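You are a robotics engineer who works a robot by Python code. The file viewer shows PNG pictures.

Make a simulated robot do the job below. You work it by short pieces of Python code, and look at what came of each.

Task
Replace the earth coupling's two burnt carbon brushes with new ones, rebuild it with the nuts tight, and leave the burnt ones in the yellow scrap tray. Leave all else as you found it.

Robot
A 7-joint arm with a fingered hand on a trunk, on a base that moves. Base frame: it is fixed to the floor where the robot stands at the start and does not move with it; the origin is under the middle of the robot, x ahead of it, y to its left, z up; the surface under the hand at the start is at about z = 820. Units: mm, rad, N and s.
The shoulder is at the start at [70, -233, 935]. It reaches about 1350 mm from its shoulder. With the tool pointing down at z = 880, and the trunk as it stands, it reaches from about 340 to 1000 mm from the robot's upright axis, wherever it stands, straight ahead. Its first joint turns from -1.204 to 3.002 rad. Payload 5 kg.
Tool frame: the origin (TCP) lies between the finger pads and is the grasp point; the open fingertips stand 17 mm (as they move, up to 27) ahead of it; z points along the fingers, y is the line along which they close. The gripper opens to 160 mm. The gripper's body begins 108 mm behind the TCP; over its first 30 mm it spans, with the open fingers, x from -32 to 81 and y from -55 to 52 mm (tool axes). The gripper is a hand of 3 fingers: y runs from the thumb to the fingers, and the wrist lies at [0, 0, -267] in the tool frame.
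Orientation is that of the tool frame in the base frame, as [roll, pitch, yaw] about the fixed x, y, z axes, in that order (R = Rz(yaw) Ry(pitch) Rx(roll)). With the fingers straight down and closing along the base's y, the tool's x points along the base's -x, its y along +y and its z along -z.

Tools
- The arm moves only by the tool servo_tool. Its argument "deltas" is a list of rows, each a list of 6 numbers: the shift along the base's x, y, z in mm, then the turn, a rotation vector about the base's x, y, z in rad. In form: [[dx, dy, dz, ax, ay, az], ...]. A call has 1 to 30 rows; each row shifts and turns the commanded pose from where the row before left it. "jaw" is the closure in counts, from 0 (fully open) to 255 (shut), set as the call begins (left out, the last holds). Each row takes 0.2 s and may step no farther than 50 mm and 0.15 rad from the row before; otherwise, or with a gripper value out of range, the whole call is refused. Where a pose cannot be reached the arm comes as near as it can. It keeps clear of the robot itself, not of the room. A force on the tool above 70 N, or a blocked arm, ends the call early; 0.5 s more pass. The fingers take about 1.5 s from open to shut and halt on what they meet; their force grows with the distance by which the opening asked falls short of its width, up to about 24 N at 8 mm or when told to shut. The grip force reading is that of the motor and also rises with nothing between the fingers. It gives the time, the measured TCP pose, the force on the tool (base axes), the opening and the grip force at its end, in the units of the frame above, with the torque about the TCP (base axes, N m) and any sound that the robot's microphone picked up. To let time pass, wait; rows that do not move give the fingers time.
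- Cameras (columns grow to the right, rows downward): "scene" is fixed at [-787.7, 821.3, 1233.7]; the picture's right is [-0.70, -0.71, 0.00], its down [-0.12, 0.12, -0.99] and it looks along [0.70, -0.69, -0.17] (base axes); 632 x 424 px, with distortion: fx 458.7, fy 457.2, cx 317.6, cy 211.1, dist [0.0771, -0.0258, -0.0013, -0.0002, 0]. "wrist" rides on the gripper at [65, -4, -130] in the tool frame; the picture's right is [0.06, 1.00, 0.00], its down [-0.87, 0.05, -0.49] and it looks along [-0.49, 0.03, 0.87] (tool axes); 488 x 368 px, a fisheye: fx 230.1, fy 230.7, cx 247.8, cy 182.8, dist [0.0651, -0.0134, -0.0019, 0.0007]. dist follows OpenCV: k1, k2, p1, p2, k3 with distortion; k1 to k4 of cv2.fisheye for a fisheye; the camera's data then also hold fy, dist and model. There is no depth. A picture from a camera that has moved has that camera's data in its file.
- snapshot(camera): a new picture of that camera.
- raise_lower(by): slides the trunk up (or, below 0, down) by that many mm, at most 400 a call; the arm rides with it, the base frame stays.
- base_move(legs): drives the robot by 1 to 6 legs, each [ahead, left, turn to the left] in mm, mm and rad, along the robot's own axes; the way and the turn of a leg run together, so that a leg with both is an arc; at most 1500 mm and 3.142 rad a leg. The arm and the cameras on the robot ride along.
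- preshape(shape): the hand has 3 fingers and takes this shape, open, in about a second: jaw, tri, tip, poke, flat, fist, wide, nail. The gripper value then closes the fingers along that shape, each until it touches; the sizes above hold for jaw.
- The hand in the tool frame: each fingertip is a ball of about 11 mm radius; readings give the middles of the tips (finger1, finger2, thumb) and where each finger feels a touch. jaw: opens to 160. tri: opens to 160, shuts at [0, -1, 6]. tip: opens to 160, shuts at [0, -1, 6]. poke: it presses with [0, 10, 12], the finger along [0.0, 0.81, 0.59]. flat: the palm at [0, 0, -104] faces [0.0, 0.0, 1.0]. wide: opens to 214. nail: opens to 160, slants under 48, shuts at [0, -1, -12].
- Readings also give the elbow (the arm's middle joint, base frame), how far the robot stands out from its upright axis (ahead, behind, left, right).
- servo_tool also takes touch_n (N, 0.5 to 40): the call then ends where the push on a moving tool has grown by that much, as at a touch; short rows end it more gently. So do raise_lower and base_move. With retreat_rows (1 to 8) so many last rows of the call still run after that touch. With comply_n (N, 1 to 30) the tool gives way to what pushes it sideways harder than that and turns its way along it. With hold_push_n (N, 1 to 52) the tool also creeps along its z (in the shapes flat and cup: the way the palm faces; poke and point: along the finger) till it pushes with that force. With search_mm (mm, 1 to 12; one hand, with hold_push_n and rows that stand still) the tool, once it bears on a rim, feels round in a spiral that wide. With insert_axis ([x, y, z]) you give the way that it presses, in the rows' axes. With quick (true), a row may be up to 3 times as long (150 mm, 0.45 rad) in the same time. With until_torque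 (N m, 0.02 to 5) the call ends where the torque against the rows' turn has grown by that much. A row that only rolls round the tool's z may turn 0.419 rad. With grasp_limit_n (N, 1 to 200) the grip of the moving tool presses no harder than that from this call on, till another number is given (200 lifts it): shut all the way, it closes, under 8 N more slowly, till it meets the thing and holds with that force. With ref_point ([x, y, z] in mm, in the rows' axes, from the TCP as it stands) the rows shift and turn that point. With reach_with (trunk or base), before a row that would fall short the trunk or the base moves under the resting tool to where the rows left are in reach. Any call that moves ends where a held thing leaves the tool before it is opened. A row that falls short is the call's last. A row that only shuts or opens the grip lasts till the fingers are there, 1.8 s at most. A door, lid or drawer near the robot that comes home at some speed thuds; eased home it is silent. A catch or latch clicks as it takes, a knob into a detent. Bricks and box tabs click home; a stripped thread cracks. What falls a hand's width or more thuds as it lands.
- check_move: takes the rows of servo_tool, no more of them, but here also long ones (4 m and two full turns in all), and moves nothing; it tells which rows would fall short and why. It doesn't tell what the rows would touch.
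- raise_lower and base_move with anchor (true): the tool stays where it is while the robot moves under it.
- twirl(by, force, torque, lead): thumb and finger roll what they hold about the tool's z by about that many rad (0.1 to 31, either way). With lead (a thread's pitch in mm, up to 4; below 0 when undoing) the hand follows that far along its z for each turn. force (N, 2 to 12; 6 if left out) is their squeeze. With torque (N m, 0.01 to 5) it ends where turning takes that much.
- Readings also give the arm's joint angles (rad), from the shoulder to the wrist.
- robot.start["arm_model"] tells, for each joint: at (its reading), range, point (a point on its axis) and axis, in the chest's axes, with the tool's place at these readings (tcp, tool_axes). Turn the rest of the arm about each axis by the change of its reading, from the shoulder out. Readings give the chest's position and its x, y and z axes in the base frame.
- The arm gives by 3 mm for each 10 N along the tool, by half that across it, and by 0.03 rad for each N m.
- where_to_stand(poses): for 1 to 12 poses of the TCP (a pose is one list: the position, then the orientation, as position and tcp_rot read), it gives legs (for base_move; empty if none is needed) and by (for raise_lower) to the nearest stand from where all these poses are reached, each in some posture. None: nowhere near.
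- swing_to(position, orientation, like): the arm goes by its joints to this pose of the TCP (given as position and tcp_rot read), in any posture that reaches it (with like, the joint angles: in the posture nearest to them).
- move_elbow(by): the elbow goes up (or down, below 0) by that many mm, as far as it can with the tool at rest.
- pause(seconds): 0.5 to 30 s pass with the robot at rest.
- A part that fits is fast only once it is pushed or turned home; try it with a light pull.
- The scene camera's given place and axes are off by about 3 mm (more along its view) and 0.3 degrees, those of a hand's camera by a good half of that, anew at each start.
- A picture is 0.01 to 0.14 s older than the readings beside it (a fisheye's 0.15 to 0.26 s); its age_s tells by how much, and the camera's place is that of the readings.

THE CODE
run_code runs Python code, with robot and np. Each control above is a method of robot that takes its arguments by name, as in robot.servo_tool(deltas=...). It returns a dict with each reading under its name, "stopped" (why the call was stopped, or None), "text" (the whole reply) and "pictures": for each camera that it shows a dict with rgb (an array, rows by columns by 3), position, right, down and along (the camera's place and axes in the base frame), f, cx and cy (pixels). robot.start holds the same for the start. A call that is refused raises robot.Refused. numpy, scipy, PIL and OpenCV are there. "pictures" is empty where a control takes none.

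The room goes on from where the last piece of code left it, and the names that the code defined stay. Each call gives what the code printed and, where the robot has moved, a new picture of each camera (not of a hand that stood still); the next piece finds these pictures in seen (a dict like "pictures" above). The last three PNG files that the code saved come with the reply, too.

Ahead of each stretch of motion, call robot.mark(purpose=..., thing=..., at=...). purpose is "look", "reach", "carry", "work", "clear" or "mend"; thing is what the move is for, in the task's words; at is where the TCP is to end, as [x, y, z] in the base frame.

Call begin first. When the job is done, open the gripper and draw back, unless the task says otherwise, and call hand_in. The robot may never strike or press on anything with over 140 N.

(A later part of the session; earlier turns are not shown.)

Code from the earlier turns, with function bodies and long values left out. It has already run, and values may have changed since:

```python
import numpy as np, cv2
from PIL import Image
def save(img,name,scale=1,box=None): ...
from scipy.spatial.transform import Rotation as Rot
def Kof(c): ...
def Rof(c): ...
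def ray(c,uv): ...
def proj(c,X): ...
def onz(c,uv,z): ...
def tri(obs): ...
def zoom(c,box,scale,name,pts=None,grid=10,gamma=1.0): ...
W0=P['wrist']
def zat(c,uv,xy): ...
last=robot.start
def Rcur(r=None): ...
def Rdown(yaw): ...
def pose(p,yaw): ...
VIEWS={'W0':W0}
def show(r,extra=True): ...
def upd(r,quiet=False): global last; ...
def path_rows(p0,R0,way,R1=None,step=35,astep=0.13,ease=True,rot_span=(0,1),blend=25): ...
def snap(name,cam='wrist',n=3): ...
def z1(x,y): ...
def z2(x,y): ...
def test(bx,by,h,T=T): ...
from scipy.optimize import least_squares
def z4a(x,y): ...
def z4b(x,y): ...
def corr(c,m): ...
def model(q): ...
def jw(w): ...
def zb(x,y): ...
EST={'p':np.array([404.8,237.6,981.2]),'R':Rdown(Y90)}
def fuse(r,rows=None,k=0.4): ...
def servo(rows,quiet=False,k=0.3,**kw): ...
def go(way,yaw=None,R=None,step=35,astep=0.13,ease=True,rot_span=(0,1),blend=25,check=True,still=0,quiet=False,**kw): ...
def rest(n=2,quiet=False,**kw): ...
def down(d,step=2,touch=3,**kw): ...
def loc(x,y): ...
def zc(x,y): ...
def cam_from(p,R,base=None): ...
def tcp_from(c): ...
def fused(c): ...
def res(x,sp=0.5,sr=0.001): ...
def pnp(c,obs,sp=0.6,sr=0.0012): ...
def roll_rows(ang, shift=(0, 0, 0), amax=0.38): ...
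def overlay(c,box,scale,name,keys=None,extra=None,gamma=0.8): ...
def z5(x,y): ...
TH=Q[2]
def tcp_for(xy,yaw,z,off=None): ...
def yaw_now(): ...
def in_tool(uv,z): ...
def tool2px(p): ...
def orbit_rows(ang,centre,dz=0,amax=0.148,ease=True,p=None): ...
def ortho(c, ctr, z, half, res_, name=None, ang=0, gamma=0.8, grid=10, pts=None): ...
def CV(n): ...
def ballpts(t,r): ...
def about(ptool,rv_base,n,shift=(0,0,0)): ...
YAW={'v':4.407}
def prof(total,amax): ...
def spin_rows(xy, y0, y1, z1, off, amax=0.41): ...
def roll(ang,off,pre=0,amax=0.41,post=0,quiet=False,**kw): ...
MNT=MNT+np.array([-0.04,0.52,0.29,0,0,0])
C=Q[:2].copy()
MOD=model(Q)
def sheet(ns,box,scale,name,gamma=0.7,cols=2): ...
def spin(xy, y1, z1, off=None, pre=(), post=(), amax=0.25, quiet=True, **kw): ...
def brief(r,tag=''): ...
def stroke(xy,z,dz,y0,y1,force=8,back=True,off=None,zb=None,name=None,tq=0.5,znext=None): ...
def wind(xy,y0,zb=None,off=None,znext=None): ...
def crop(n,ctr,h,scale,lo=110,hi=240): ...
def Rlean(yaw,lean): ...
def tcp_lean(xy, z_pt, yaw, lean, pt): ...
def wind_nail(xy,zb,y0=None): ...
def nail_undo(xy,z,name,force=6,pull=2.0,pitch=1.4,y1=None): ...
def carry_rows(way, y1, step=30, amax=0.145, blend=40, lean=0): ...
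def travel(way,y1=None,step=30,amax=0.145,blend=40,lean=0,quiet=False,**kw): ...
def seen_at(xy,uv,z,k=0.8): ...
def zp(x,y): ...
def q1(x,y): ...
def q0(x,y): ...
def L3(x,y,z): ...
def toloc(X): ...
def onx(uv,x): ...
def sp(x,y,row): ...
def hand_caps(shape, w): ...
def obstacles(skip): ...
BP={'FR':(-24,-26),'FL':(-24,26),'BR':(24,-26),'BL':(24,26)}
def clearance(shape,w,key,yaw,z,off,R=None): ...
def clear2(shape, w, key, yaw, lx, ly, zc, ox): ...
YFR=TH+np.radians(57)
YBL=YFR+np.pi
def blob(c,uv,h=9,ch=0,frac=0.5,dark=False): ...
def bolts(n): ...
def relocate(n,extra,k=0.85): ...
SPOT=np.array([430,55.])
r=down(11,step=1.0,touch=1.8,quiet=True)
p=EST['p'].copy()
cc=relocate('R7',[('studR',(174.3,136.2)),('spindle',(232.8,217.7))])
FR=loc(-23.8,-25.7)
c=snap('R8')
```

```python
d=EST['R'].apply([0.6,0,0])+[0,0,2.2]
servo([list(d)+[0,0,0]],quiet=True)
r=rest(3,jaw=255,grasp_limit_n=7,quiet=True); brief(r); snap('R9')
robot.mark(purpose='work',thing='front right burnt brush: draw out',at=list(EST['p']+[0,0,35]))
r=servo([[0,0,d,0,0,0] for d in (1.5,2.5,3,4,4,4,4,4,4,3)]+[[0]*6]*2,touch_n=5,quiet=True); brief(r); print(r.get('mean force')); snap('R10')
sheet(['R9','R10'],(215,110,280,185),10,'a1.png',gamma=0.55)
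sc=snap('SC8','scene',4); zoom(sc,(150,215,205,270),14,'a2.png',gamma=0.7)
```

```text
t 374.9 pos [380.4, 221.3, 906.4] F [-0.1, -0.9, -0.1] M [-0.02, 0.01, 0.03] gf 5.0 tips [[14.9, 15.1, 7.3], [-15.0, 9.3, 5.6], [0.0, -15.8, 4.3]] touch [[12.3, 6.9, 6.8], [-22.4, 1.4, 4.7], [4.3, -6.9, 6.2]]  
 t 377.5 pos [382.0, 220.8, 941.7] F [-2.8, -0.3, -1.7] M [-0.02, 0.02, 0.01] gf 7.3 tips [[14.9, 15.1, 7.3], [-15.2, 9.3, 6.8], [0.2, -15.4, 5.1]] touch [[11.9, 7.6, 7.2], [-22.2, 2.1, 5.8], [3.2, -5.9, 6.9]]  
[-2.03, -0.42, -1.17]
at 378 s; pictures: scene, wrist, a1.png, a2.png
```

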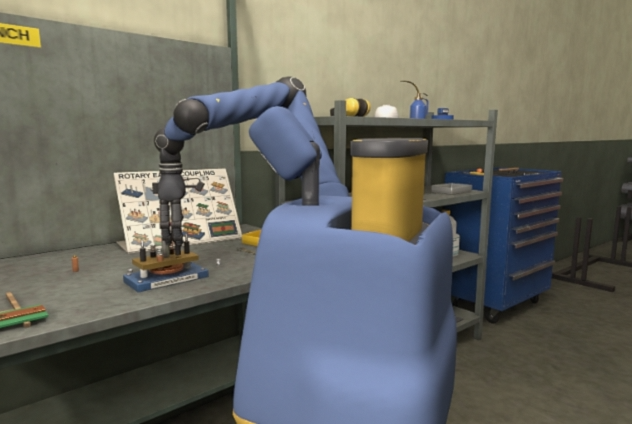

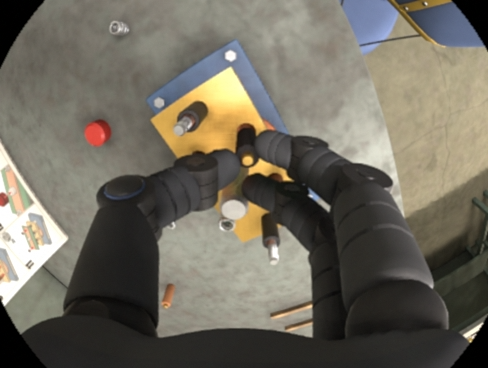

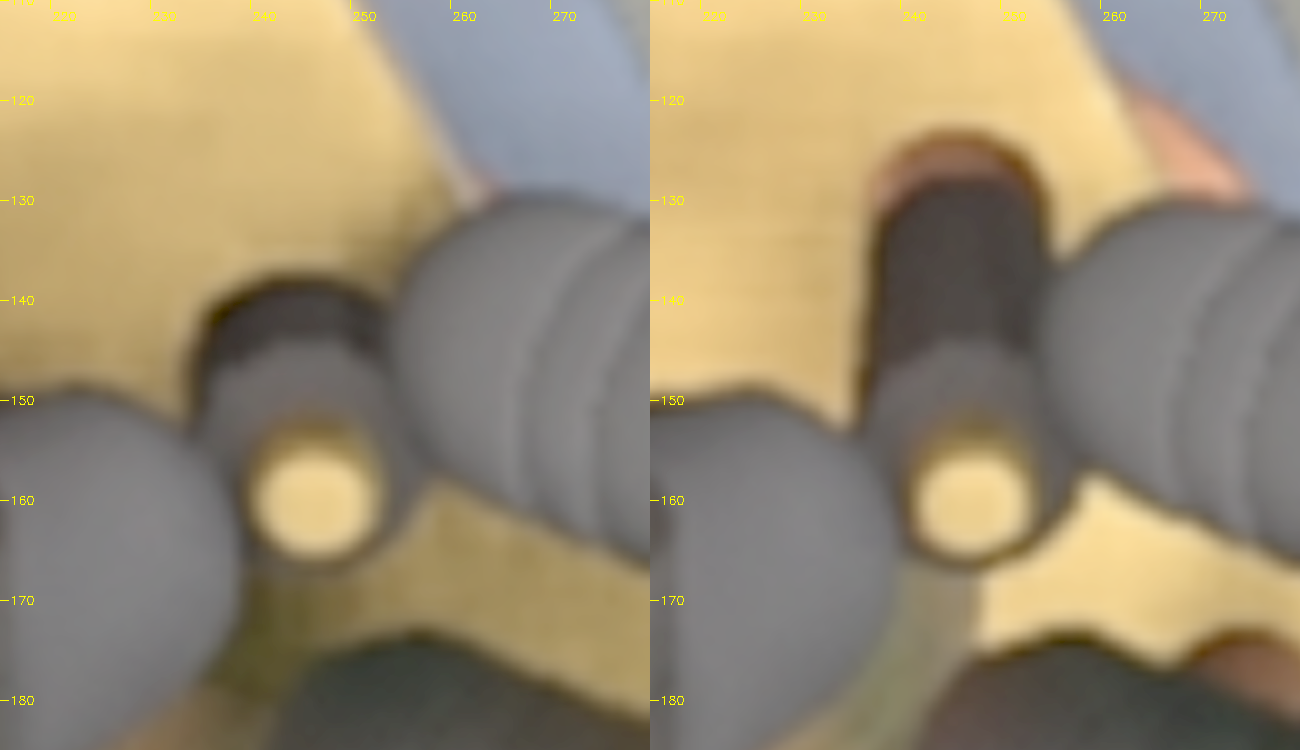

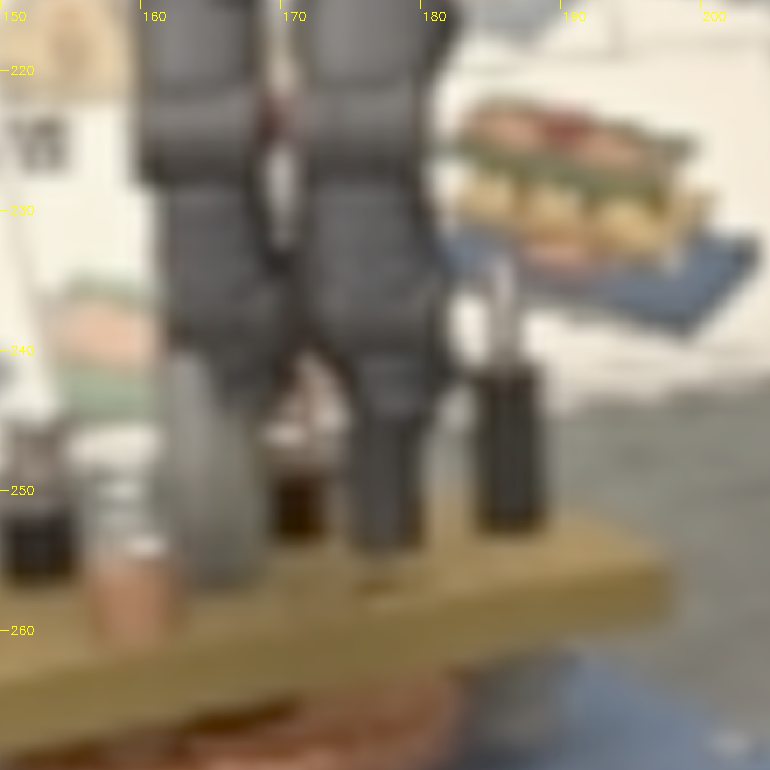

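```python
p=EST['p'].copy(); TRAY=np.array([574,-232.])
robot.mark(purpose='carry',thing='burnt brush to the yellow scrap tray',at=[575,-215,872])
travel([p+[-3,0,70],[430,120,1012],[560,-190,985]],YFR,step=32,blend=20); rest(1,quiet=True)
c=snap('T0'); zoom(c,(0,0,488,368),2.6,'a1.png',grid=20,gamma=0.8)
```

```text
Traceback (most recent call last):
  File "code88", line 4, in <module>
    travel([p+[-3,0,70],[430,120,1012],[560,-190,985]],YFR,step=32,blend=20); rest(1,quiet=True)
    ~~~~~~^^^^^^^^^^^^^^^^^^^^^^^^^^^^^^^^^^^^^^^^^^^^^^^^^^^^^^^^^^^^^^^^^^
  File "code60", line 18, in travel
    if not t.startswith('every row'): raise RuntimeError(t)
                                      ^^^^^^^^^^^^^^^^^^^^^
RuntimeError: would fall short: row 13, 14, 15, 16, 17, 18, 19, 20, 21 (row 13: joint 1, 5 at its end (1 is at the shoulder); short by 8.0 mm and 0.0 rad; another posture of the arm reaches the last pose; with reach_with the robot looks for a place from which the rows are in reach)
fingertips at the last pose, as now bent (base frame): [[540.0, -193.0, 977.0], [562.0, -172.0, 978.0], [573.0, -199.0, 979.0]]
at 378 s; pictures: scene, wrist
```

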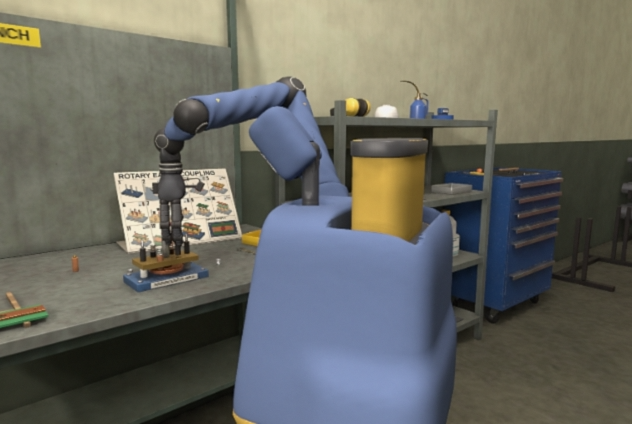

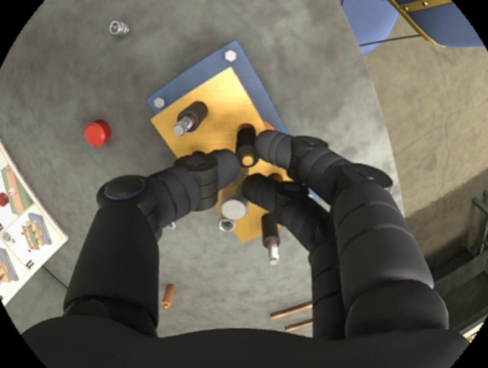

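```python
def chk(way,y1=None,**kw):
    rows=carry_rows(np.array(way,float).reshape(-1,3),YAW['v'] if y1 is None else y1,kw.get('step',45),blend=20)
    return robot.check_move(deltas=rows[:30])['text'].split('\n')[0],len(rows)
p=EST['p'].copy()
print(chk([p+[-3,0,62],[430,110,1003],[520,-80,930],[574,-225,915],[574,-225,870]]))
print(chk([p+[-3,0,62],[430,110,1003],[520,-80,930],[574,-225,915],[574,-225,870],[574,-225,905],[430,-262,900],[430,-262,858]]))
print(chk([p+[-3,0,62],[430,110,1003],[450,-60,900],[430,-262,890],[430,-262,858]]))
# tray from earlier views
for n in ('A1','A2','C11','W0'):
    cc=CV(n) if n!='W0' else corr(W0,MNT)
    ims=ortho(cc,(574,-232),850,(90,110),0.5,grid=20)
    globals()['o_'+n]=ims
Image.fromarray(np.vstack([np.hstack([o_A1,o_A2]),np.hstack([o_C11,o_W0])])).save('a1.png')
```

```text
('would fall short: row 11, 12, 13, 14, 15 (row 11: joint 1, 5 at its end (1 is at the shoulder); short by 12.0 mm and 0.0 rad; another posture of the arm reaches the last pose; with reach_with the robot looks for a place from which the rows are in reach)', 17)
('would fall short: row 12, 13, 14, 15, 17, 18, 19, 20, 21 (row 12: joint 1, 5 at its end (1 is at the shoulder); short by 23.0 mm and 0.0 rad; another posture of the arm reaches the last pose; with reach_with the robot looks for a place from which the rows are in reach)', 23)
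('would fall short: row 12, 13, 14, 15, 16, 17 (row 12: joint 1, 5 at its end (1 is at the shoulder); short by 42.0 mm and 0.0 rad; another posture of the arm reaches the last pose; with reach_with the robot looks for a place from which the rows are in reach)', 18)
at 378 s; pictures: scene, wrist, a1.png
```

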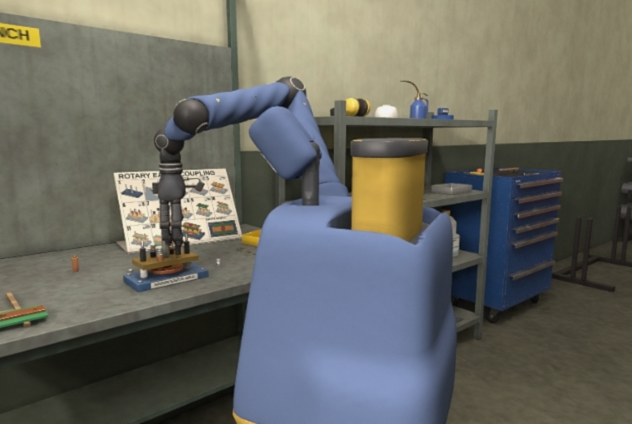

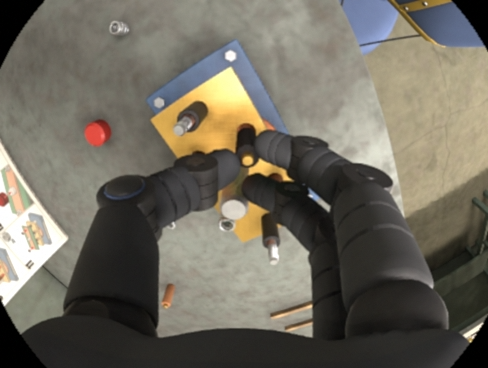

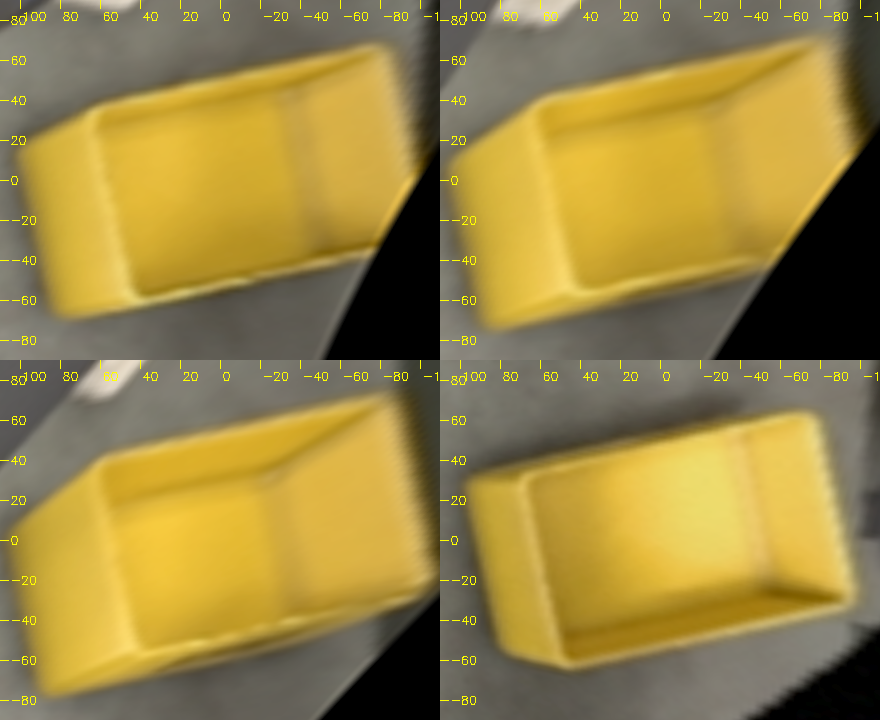

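```python
AM=robot.start['arm_model']; q_at=np.array(AM['at']); RNG=np.array(AM['range']); AX=np.array(AM['axis']); AX/=np.linalg.norm(AX,axis=1)[:,None]; PT=np.array(AM['point'])
def fk(q):
    p=np.array(AM['tcp'],float); Rm=np.array(AM['tool_axes']).T; el=PT[3].copy()
    for i in range(6,-1,-1):
        Rj=Rot.from_rotvec(AX[i]*(q[i]-q_at[i])).as_matrix(); p=PT[i]+Rj@(p-PT[i]); Rm=Rj@Rm
        if i<3: el=PT[i]+Rj@(el-PT[i])
    return p,Rm,el
CH_P=np.array(last['chest position']); CH_R=np.array(last['chest axes']).T
q=np.array(last['joint angles']); p_,R_,e_=fk(q); print(CH_P+CH_R@p_,last['position'],CH_P+CH_R@e_,last['elbow'])
def ik(pos,R,q0,dz=0,margin=0.0,base=None):
    cp,cr=(CH_P,CH_R) if base is None else base
    pt=cr.T@(np.array(pos)-cp-[0,0,dz]); Rt=cr.T@R.as_matrix()
    def f(q):
        p,Rm,_=fk(q); return np.r_[(p-pt),300*Rot.from_matrix(Rm@Rt.T).as_rotvec(),0.3*(q-q0)]
    lo,hi=RNG[:,0]+margin,RNG[:,1]-margin
    s=least_squares(f,np.clip(q0,lo+1e-4,hi-1e-4),bounds=(lo,hi)); return s.x,np.linalg.norm(s.fun[:6])
for dz in (0,60,120,180,250):
    out=[]
    for pos in [(573,-236,915),(573,-236,868),(430,-262,900),(430,-262,856),(500,-80,930),(382,221,1000),(382,221,908)]:
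        qq,e=ik(pos,Rdown(YFR),q,dz,0.05); out.append(round(e))
    print(dz,out,ik((430,-262,900),Rdown(YFR),q,dz,0.05)[0].round(2).tolist())
```

```text
[378.1 220.5 943.9] [382.0, 220.8, 941.7] [ 400.1 -223.9 1357.9] [398.6, -221.8, 1360.3]
0 [150, 139, 179, 167, 28, 0, 0] [2.92, 0.95, -2.52, 2.46, -1.42, 0.65, 0.63]
60 [136, 123, 164, 161, 0, 0, 0] [2.92, 1.03, -2.52, 2.46, -1.42, 0.62, 0.62]
120 [120, 104, 159, 152, 0, 0, 0] [2.78, 1.1, -2.52, 2.46, -1.42, 0.5, 0.61]
180 [99, 79, 149, 137, 0, 0, 0] [2.62, 1.18, -2.52, 2.46, -1.42, 0.34, 0.58]
250 [69, 45, 129, 110, 0, 0, 0] [2.45, 1.3, -2.52, 2.46, -1.42, 0.12, 0.53]
at 378 s; pictures: none, as the robot has not moved
```

```python
B0=np.array([-103.2,97.7]); 
def base_at(bx,by,h):
    Rz=Rot.from_euler('z',h-0.392).as_matrix(); off=CH_P-np.r_[B0,0]
    return np.r_[bx,by,0]+Rz@off, Rz@CH_R
TG=[((573,-236,915),YFR),((430,-262,900),YFR),((430,-262,856),YFR),((382,221,1000),YFR),((382,221,908),YFR),((425,258,1000),YBL),((425,258,908),YBL),((660,385,856),YBL),((660,385,960),YBL)]
for b in [(-103,98,0.0),(-103,98,-0.15),(-103,98,-0.3),(-103,0,0.0),(-103,0,-0.15),(-150,0,0),(-120,-50,0)]:
  for dz in (0,100):
    out=[];qs=[]
    for pos,yaw in TG:
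        q0=q.copy(); q0[6]=q[6]-(yaw-YFR)
        qq,e=ik(pos,Rdown(yaw),q0,dz,0.05,base_at(*b)); out.append(round(e)); qs.append(qq)
    print(b,dz,out,'j2',[round(x[1],2) for x in qs])
```

```text
(-103, 98, 0.0) 0 [0, 0, 0, 0, 0, 0, 0, 0, 0] j2 [np.float64(0.71), np.float64(0.92), np.float64(0.97), np.float64(0.2), np.float64(0.19), np.float64(0.12), np.float64(0.12), np.float64(-0.26), np.float64(-0.3)]
(-103, 98, 0.0) 100 [0, 0, 0, 0, 0, 0, 0, 0, 0] j2 [np.float64(0.76), np.float64(1.02), np.float64(1.03), np.float64(0.19), np.float64(0.16), np.float64(0.12), np.float64(0.09), np.float64(-0.25), np.float64(-0.26)]
(-103, 98, -0.15) 0 [0, 0, 0, 0, 0, 0, 0, 10, 23] j2 [np.float64(0.52), np.float64(0.78), np.float64(0.8), np.float64(0.09), np.float64(0.07), np.float64(0.0), np.float64(-0.01), np.float64(-0.35), np.float64(-0.35)]
(-103, 98, -0.15) 100 [0, 0, 0, 0, 0, 0, 0, 3, 10] j2 [np.float64(0.57), np.float64(0.82), np.float64(0.82), np.float64(0.07), np.float64(0.03), np.float64(-0.01), np.float64(-0.04), np.float64(-0.35), np.float64(-0.35)]
(-103, 98, -0.3) 0 [0, 0, 0, 0, 0, 0, 0, 56, 63] j2 [np.float64(0.35), np.float64(0.61), np.float64(0.62), np.float64(-0.02), np.float64(-0.04), np.float64(-0.11), np.float64(-0.13), np.float64(-0.35), np.float64(-0.35)]
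(-103, 98, -0.3) 100 [0, 0, 0, 0, 0, 0, 0, 53, 56] j2 [np.float64(0.39), np.float64(0.63), np.float64(0.63), np.float64(-0.04), np.float64(-0.09), np.float64(-0.13), np.float64(-0.17), np.float64(-0.35), np.float64(-0.35)]
(-103, 0, 0.0) 0 [0, 0, 0, 0, 0, 0, 0, 17, 32] j2 [np.float64(0.6), np.float64(0.82), np.float64(0.83), np.float64(0.04), np.float64(0.03), np.float64(-0.05), np.float64(-0.05), np.float64(-0.35), np.float64(-0.35)]
(-103, 0, 0.0) 100 [0, 0, 0, 0, 0, 0, 0, 9, 18] j2 [np.float64(0.64), np.float64(0.85), np.float64(0.85), np.float64(0.02), np.float64(-0.01), np.float64(-0.05), np.float64(-0.07), np.float64(-0.35), np.float64(-0.35)]
(-103, 0, -0.15) 0 [0, 0, 0, 0, 0, 0, 0, 62, 71] j2 [np.float64(0.43), np.float64(0.65), np.float64(0.66), np.float64(-0.07), np.float64(-0.09), np.float64(-0.16), np.float64(-0.17), np.float64(-0.35), np.float64(-0.35)]
(-103, 0, -0.15) 100 [0, 0, 0, 0, 0, 0, 0, 58, 62] j2 [np.float64(0.46), np.float64(0.67), np.float64(0.67), np.float64(-0.09), np.float64(-0.13), np.float64(-0.17), np.float64(-0.21), np.float64(-0.35), np.float64(-0.35)]
(-150, 0, 0) 0 [0, 0, 0, 0, 0, 0, 0, 32, 47] j2 [np.float64(0.53), np.float64(0.76), np.float64(0.78), np.float64(0.01), np.float64(0.01), np.float64(-0.08), np.float64(-0.07), np.float64(-0.35), np.float64(-0.35)]
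(-150, 0, 0) 100 [0, 0, 0, 0, 0, 0, 0, 22, 32] j2 [np.float64(0.58), np.float64(0.8), np.float64(0.8), np.float64(0.01), np.float64(-0.01), np.float64(-0.07), np.float64(-0.08), np.float64(-0.35), np.float64(-0.35)]
(-120, -50, 0) 0 [0, 0, 0, 0, 0, 0, 0, 49, 62] j2 [np.float64(0.52), np.float64(0.72), np.float64(0.73), np.float64(-0.06), np.float64(-0.06), np.float64(-0.15), np.float64(-0.14), np.float64(-0.35), np.float64(-0.35)]
(-120, -50, 0) 100 [0, 0, 0, 0, 0, 0, 0, 41, 49] j2 [np.float64(0.55), np.float64(0.74), np.float64(0.74), np.float64(-0.07), np.float64(-0.09), np.float64(-0.14), np.float64(-0.16), np.float64(-0.35), np.float64(-0.35)]
at 378 s; pictures: none, as the robot has not moved
```

```python
def to_cur(pos,h=0.0):
    return np.r_[B0,0]+Rot.from_euler('z',0.392-h).apply(np.array(pos,float)-np.r_[B0,0])
chain=[((382,221,1008),YFR),((500,-80,950),YFR),((573,-236,915),YFR),((573,-236,868),YFR),((573,-236,915),YFR),((430,-262,900),YFR),((430,-262,856),YFR),((430,-262,920),YFR),((382,221,1008),YFR),((382,221,908),YFR),((382,221,1000),YFR),((425,258,1000),YBL),((425,258,908),YBL),((425,258,1000),YBL),((660,385,960),YBL),((660,385,856),YBL)]
rows=[];pp=EST['p'].copy();yy=YFR
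for pos,yaw in chain[:9]:
    t=to_cur(pos); rows.append(list(t-pp)+[0,0,yaw+0.392-yy]); pp=t; yy=yaw+0.392
print(robot.check_move(deltas=rows)['text'].split('\n')[0])
rows=[];pp=EST['p'].copy();yy=YFR
for pos,yaw in chain[8:]:
    t=to_cur(pos); rows.append(list(t-pp)+[0,0,(yaw+0.392-yy)*0.999]); pp=t; yy=yaw+0.392
print(robot.check_move(deltas=rows)['text'].split('\n')[0])
```

```text
every row is in reach
would fall short: row 7 (row 7: the arm would meet the robot's body; short by 42.0 mm and 0.0 rad; another posture of the arm reaches the last pose; with reach_with the robot looks for a place from which the rows are in reach)
at 378 s; pictures: scene, wrist
```

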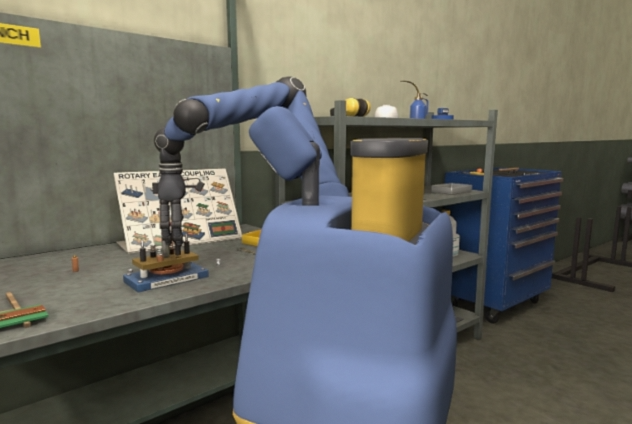

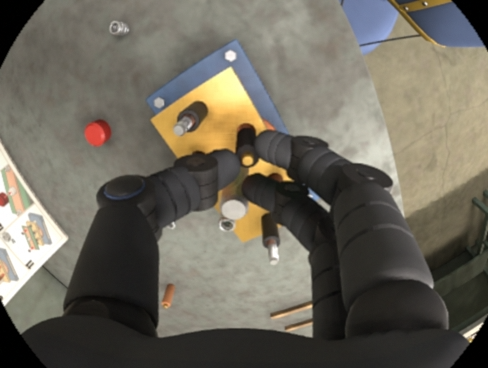

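```python
robot.mark(purpose='carry',thing='burnt brush to the yellow scrap tray',at=[575,-225,872])
go([EST['p']+[-2,0,67]],step=18,quiet=True)
r=upd(robot.base_move(legs=[[0,0,-0.39]]),True); fuse(r); brief(r); print(r['robot x, y, heading'])
YAW['v']=yaw_now(); print(YAW)
travel([[500,-110,975],tcp_for((572,-228),YFR,935)],YFR,step=30); rest(2,quiet=True)
c=snap('T0'); zoom(c,(0,0,488,368),2.6,'a1.png',grid=20,gamma=0.8)
```

```text
t 380.6 pos [391.2, 33.2, 1006.4] F [0.7, 0.4, -1.2] M [0.02, 0.05, -0.01] gf 7.0 tips [[14.9, 15.1, 7.3], [-14.9, 6.6, 5.0], [0.2, -15.4, 5.1]] touch [[12.0, 7.4, 6.6], None, [4.2, -6.6, 7.4]]  
[-103.1, 97.9, 0.008]
{'v': np.float64(0.5335926535897932)}
travel t 383.8 pos [576.3, -223.0, 937.3] F [0.5, -0.1, 0.4] M [-0.01, 0.01, 0.0] gf 6.9 tips [[14.8, 14.8, 6.6], [-14.9, 6.6, 5.0], [0.2, -15.4, 5.1]] touch [[12.1, 7.3, 6.9], None, [4.3, -5.7, 7.3]]
at 385 s; pictures: scene, wrist, a1.png
```

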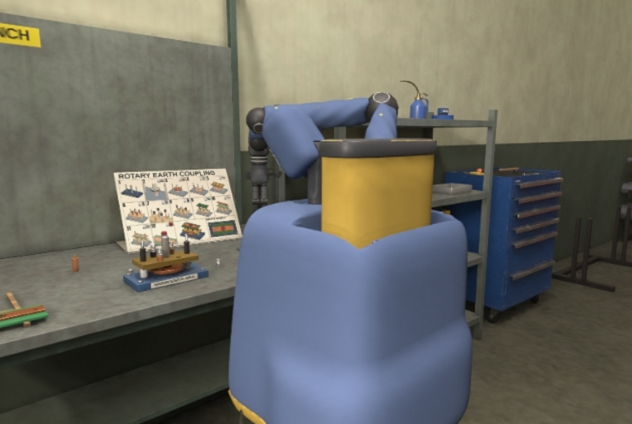

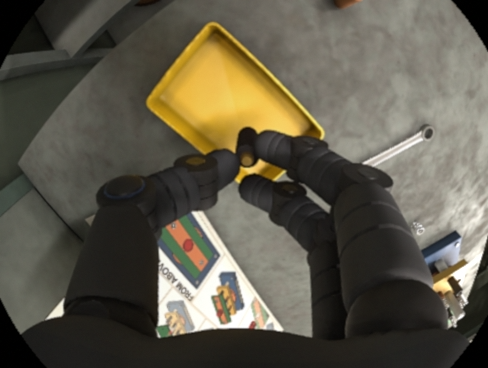

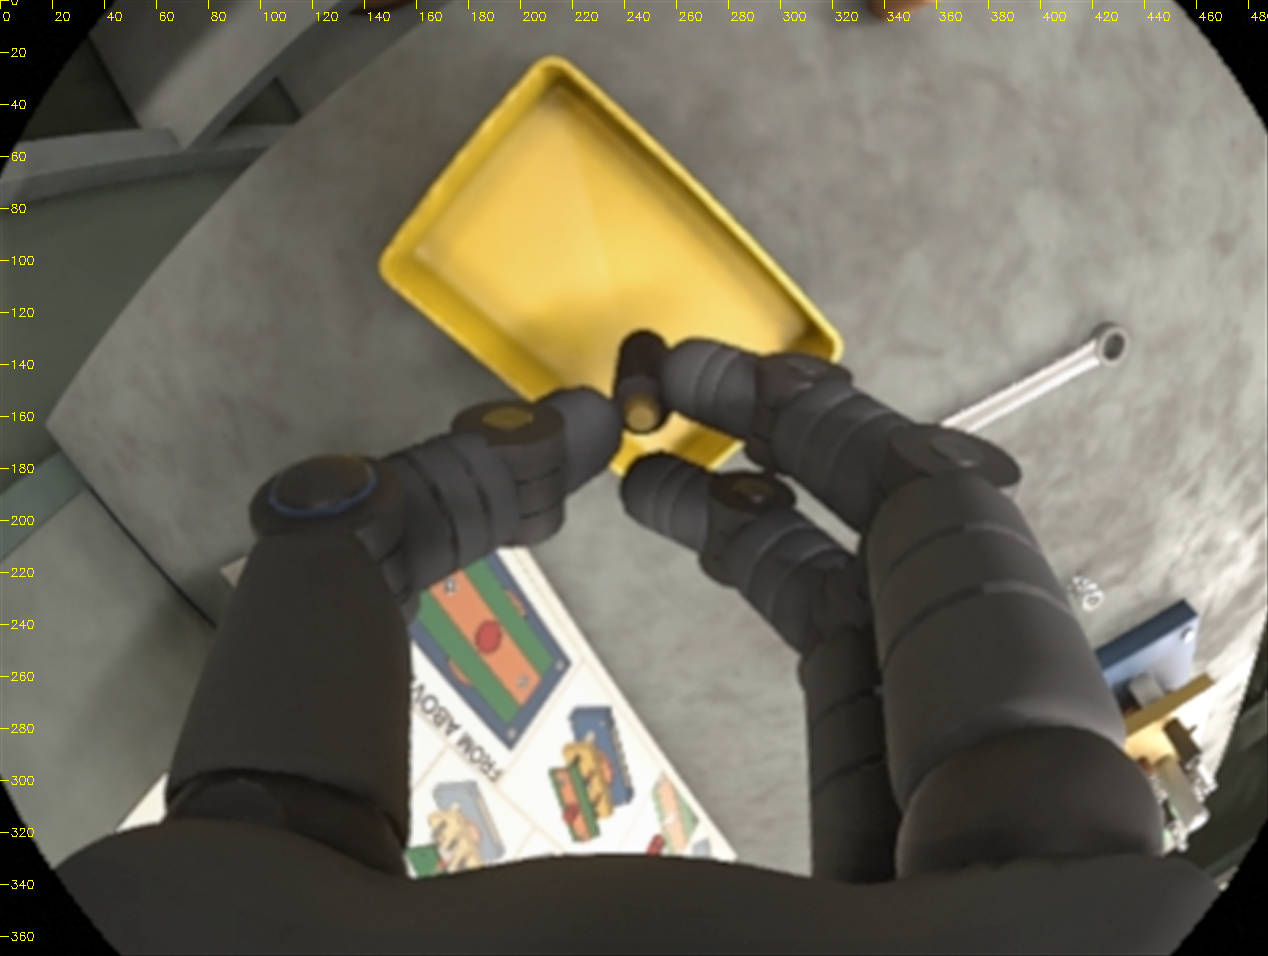

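```python
cc=CV('T0'); cs=onz(cc,[(211,20),(144,102),(327,135),(243,188)],856); print(cs,cs.mean(0)); print(onz(cc,[(212,42),(160,98)],823)); print(onz(cc,[(345,6)],820))
TC=cs.mean(0)[:2]; ax=(cs[0]+cs[1]-cs[2]-cs[3])[:2]; ax/=np.linalg.norm(ax)
T1=TC+ax*24; T2=TC-ax*28; print(T1,T2)
travel([tcp_for(T1,YFR,915),tcp_for(T1,YFR,882)],YFR,step=14)
r=down(18,step=1.5,touch=2.5,quiet=True); brief(r); snap('T1')
```

```text
[[ 544.4 -324.8  856. ]
 [ 638.9 -304.9  856. ]
 [ 510.9 -178.7  856. ]
 [ 613.3 -174.5  856. ]] [ 576.9 -245.8  856. ]
[[ 557.1 -313.5  823. ]
 [ 636.6 -300.9  823. ]]
[[ 420.6 -276.8  820. ]]
[ 581.9 -269.2] [ 571.  -218.4]
travel t 386.7 pos [584.5, -264.1, 881.7] F [-0.7, 0.7, -0.8] M [0.02, 0.02, -0.01] gf 6.9 tips [[14.8, 14.8, 6.6], [-14.9, 6.6, 5.0], [0.2, -15.4, 5.1]] touch [[11.4, 7.5, 7.0], None, [3.3, -5.7, 7.0]]  
 t 389.1 pos [584.9, -263.3, 870.9] F [0.1, -0.1, -0.4] M [0.0, 0.01, 0.01] gf 7.6 tips [[14.8, 14.8, 6.6], [-14.9, 6.6, 5.0], [0.2, -15.4, 5.1]] touch [[12.1, 7.5, 5.4], None, [3.4, -5.5, 6.3]] stopped in row 10: the force on the tool changed by as much as was asked; the commanded pose now lies on the row's line, as far along as the tool got
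at 389 s; pictures: scene, wrist
```

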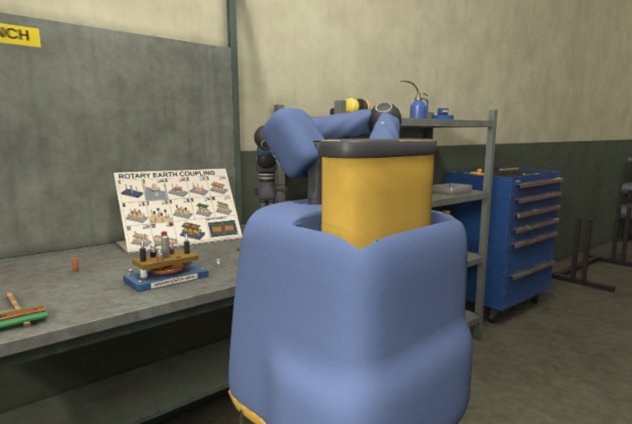

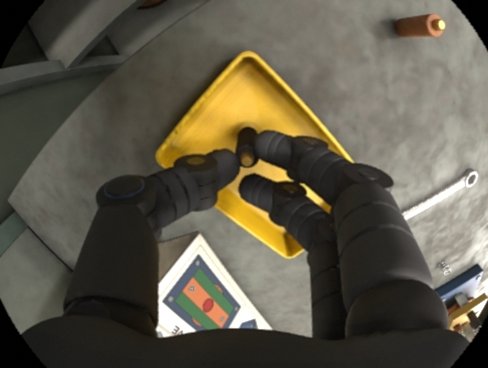

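```python
robot.mark(purpose='clear',thing='burnt brush in the tray',at=list(EST['p']+[0,0,40]))
rest(2,jaw=jw(24),quiet=True); snap('T2')
zoom(VIEWS['T2'],(385,0,455,50),14,'a1.png')
cc=CV('T2'); print(onz(cc,[(402,27)],820.3),onz(cc,[(440,25)],872))
N2=np.array([419,-272.])
robot.mark(purpose='reach',thing='new brush (right)',at=list(tcp_for(N2,YFR,865)))
p=EST['p'].copy()
travel([p+[0,0,45],tcp_for(N2,YFR,916),tcp_for(N2,YFR,902)],YFR,step=25,blend=20); rest(2,quiet=True)
c=snap('N0'); zoom(c,(200,100,300,190),10,'a2.png',gamma=0.8)
```

```text
[[ 422.9 -282.   820.3]] [[ 428.8 -282.7  872. ]]
travel t 394.0 pos [423.0, -263.6, 903.4] F [-0.4, 0.3, -0.1] M [0.0, 0.0, -0.03] gf 0.1 tips [[15.3, 21.8, 6.0], [-14.7, 22.0, 6.4], [0.4, -23.7, 5.0]] touch None
at 394 s; pictures: scene, wrist, a1.png, a2.png
```

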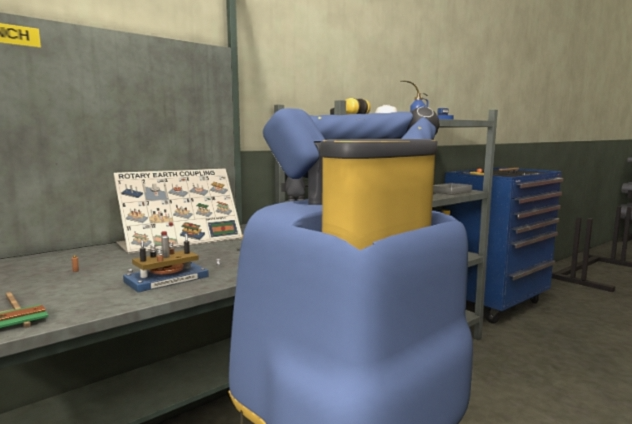

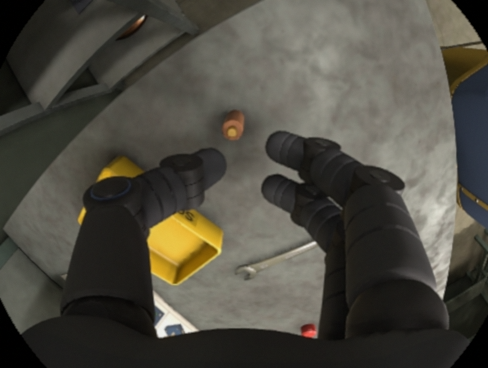

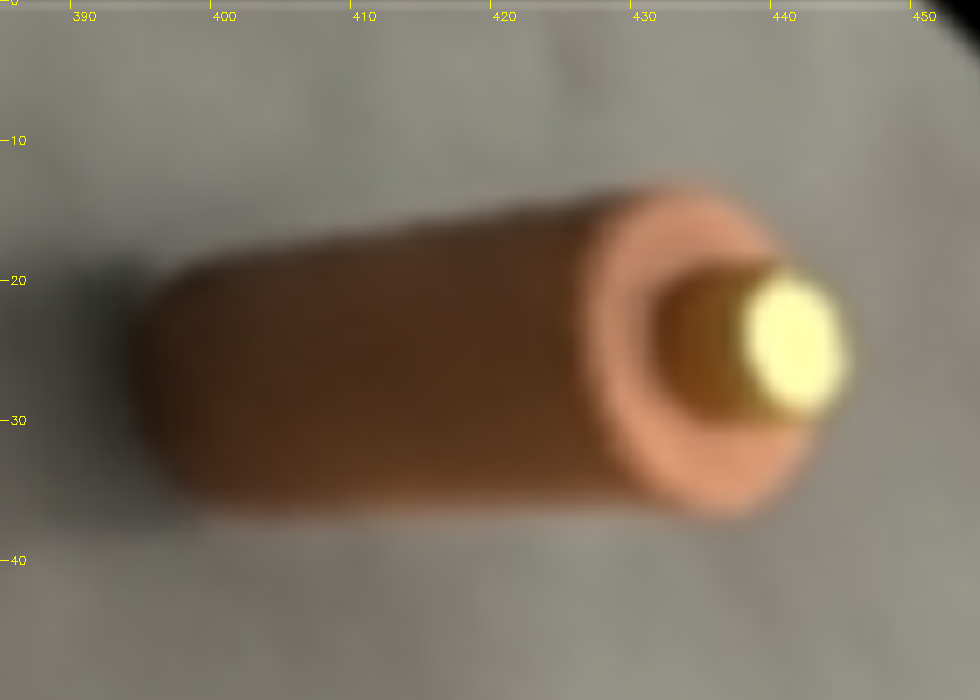

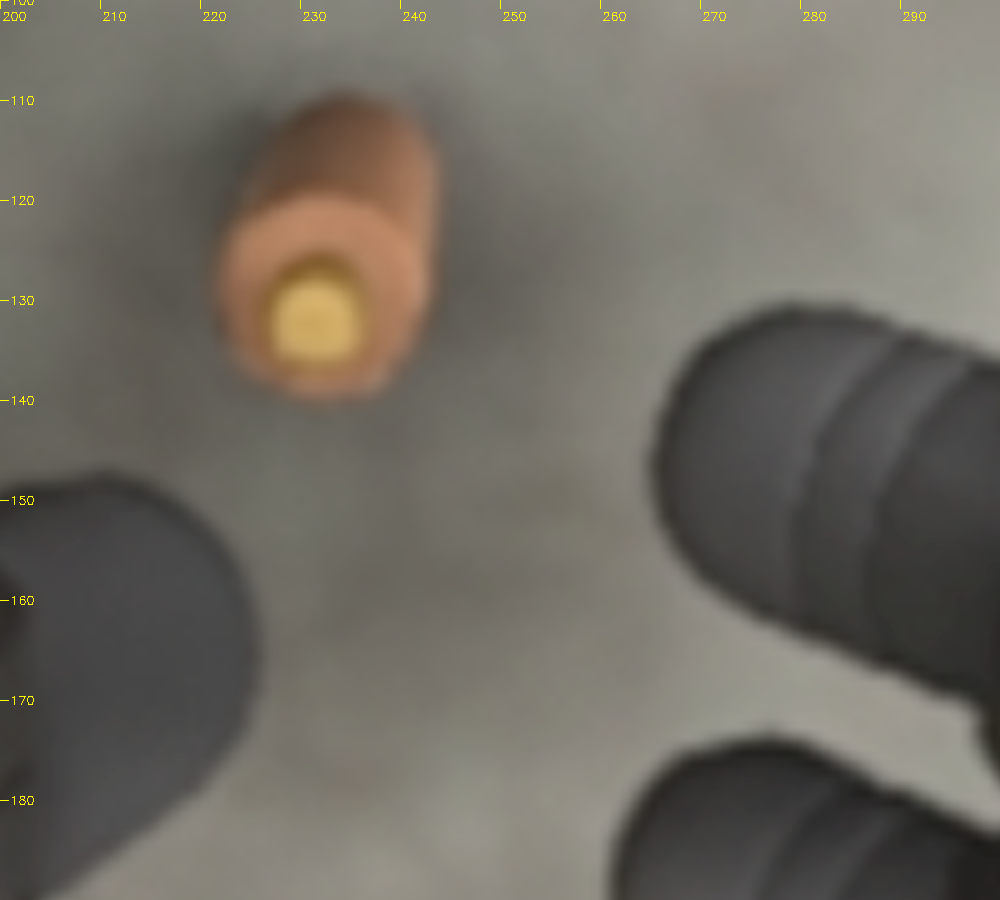

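```python
cN=CV('N0'); cT=CV('T2')
Xp,e=tri([(cT,(441.8,24.7)),(cN,(231.6,132.3))]); print(Xp,e)
Xt,e=tri([(cT,(435.2,25)),(cN,(232.3,129.7))]); print(Xt,e)
print('dia',np.linalg.norm(np.diff(onz(cN,[(221.7,129.7),(243,129.7)],Xt[2]),axis=0)),'pin',np.linalg.norm(np.diff(onz(cN,[(227,132.3),(236.3,132.3)],Xp[2]),axis=0)))
def caps_state(yt,y1,y2):
    H=hand_caps('tip',21).copy(); n=21
    wts=np.r_[np.linspace(1,0.85,7),np.linspace(0.85,0.55,7),np.linspace(0.55,0,7)]
    H[:n,1]+=wts*(yt+22); H[n:2*n,1]+=wts*(y1-20.7); H[2*n:,1]+=wts*(y2-20.7); return H
def clear3(H,key,yaw,z,ox=7.5):
    R=Rdown(yaw); p=np.r_[loc(*BP[key]),0]-R.apply([ox,0,0]); p[2]=z
    Xw=p+R.apply(H[:,:3]); Lc=np.c_[Rot.from_euler('z',-TH).apply(Xw-[C[0],C[1],0])[:,:2],Xw[:,2]]; out=[]
    for (ox_,oy,r,top) in obstacles(key):
        r=7 if r==7.5 else r
        dr=np.hypot(Lc[:,0]-ox_,Lc[:,1]-oy)-r; dz=Lc[:,2]-top
        d=np.where(dz>0,np.hypot(np.maximum(dr,0),dz),dr)-H[:,3]; out.append((round(float(d.min()),1),ox_,oy,top))
    return sorted(out)[:2]
for z in (909,914,921):
  for a in (57,63,68,73,78):
    print(z,a,'shut',clear3(caps_state(-15.3,15,6.5),'FR',TH+np.radians(a),z),'open',clear3(caps_state(-20,19,19),'FR',TH+np.radians(a),z))
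```

```text
[ 424.5 -281.6  869.2] [array([0., 0.]), array([-0., -0.])]
[ 424.4 -281.6  862.4] [array([0. , 0.1]), array([-0. , -0.1])]
dia 16.36071428639275 pin 6.89164290266447
909 57 shut [(-3.1, 0, 0, 948.5), (2.7, -24, 26, 921.5)] open [(1.9, 24, -26, 921.5), (2.7, -24, 26, 921.5)]
909 63 shut [(-0.9, 0, 0, 948.5), (2.8, 24, -26, 921.5)] open [(-0.0, 24, -26, 921.5), (5.7, -24, 26, 921.5)]
909 68 shut [(1.1, 0, 0, 948.5), (2.1, 24, -26, 921.5)] open [(-1.2, 24, -26, 921.5), (5.2, 0, 0, 948.5)]
909 73 shut [(1.7, 24, -26, 921.5), (2.6, 0, 0, 948.5)] open [(-1.8, 24, -26, 921.5), (3.3, 0, 0, 948.5)]
909 78 shut [(0.7, 0, 0, 948.5), (1.8, 24, -26, 921.5)] open [(-1.8, 24, -26, 921.5), (1.4, 0, 0, 948.5)]
914 57 shut [(-3.1, 0, 0, 948.5), (3.8, -24, 26, 921.5)] open [(2.8, -24, 26, 921.5), (3.4, 24, -26, 921.5)]
914 63 shut [(-0.9, 0, 0, 948.5), (4.9, 24, -26, 921.5)] open [(1.8, 24, -26, 921.5), (5.7, -24, 26, 921.5)]
914 68 shut [(1.1, 0, 0, 948.5), (4.3, 24, -26, 921.5)] open [(0.9, 24, -26, 921.5), (5.2, 0, 0, 948.5)]
914 73 shut [(2.6, 0, 0, 948.5), (4.0, 24, -26, 921.5)] open [(0.4, 24, -26, 921.5), (3.3, 0, 0, 948.5)]
914 78 shut [(0.7, 0, 0, 948.5), (4.2, 24, -26, 921.5)] open [(0.5, 24, -26, 921.5), (1.4, 0, 0, 948.5)]
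921 57 shut [(-3.1, 0, 0, 948.5), (6.2, -24, 26, 921.5)] open [(3.3, -24, 26, 921.5), (5.8, 24, -26, 921.5)]
921 63 shut [(-0.9, 0, 0, 948.5), (7.1, -24, 26, 921.5)] open [(4.5, 24, -26, 921.5), (5.8, -24, 26, 921.5)]
921 68 shut [(1.1, 0, 0, 948.5), (7.3, 24, -26, 921.5)] open [(3.8, 24, -26, 921.5), (5.2, 0, 0, 948.5)]
921 73 shut [(2.6, 0, 0, 948.5), (7.3, 24, -26, 921.5)] open [(3.3, 0, 0, 948.5), (3.6, 24, -26, 921.5)]
921 78 shut [(0.7, 0, 0, 948.5), (7.6, 24, -26, 921.5)] open [(1.4, 0, 0, 948.5), (3.7, 24, -26, 921.5)]
at 394 s; pictures: none, as the robot has not moved
```

```python
c=snap('N1')
zoom(c,(124,40,374,290),4,'n1.png')
ims=[]
for n in ['R0','R1','R2','R3','R4','R5','R6','R7','R8','R9','R10','T0']:
    im=cv2.resize(VIEWS[n]['rgb'][60:260,150:350],(400,400),interpolation=cv2.INTER_CUBIC).copy()
    cv2.putText(im,n+' '+str(np.round(VIEWS[n]['tcp'],1)),(5,20),0,0.5,(255,255,0),1); ims.append(im)
Image.fromarray(np.vstack([np.hstack(ims[i:i+4]) for i in (0,4,8)])).save('rs.png')
s=snap('SC9','scene'); Image.fromarray(cv2.resize(s['rgb'],None,fx=2,fy=2,interpolation=cv2.INTER_CUBIC)).save('sc.png')
```

```text
at 394 s; pictures: n1.png, rs.png, sc.png
```

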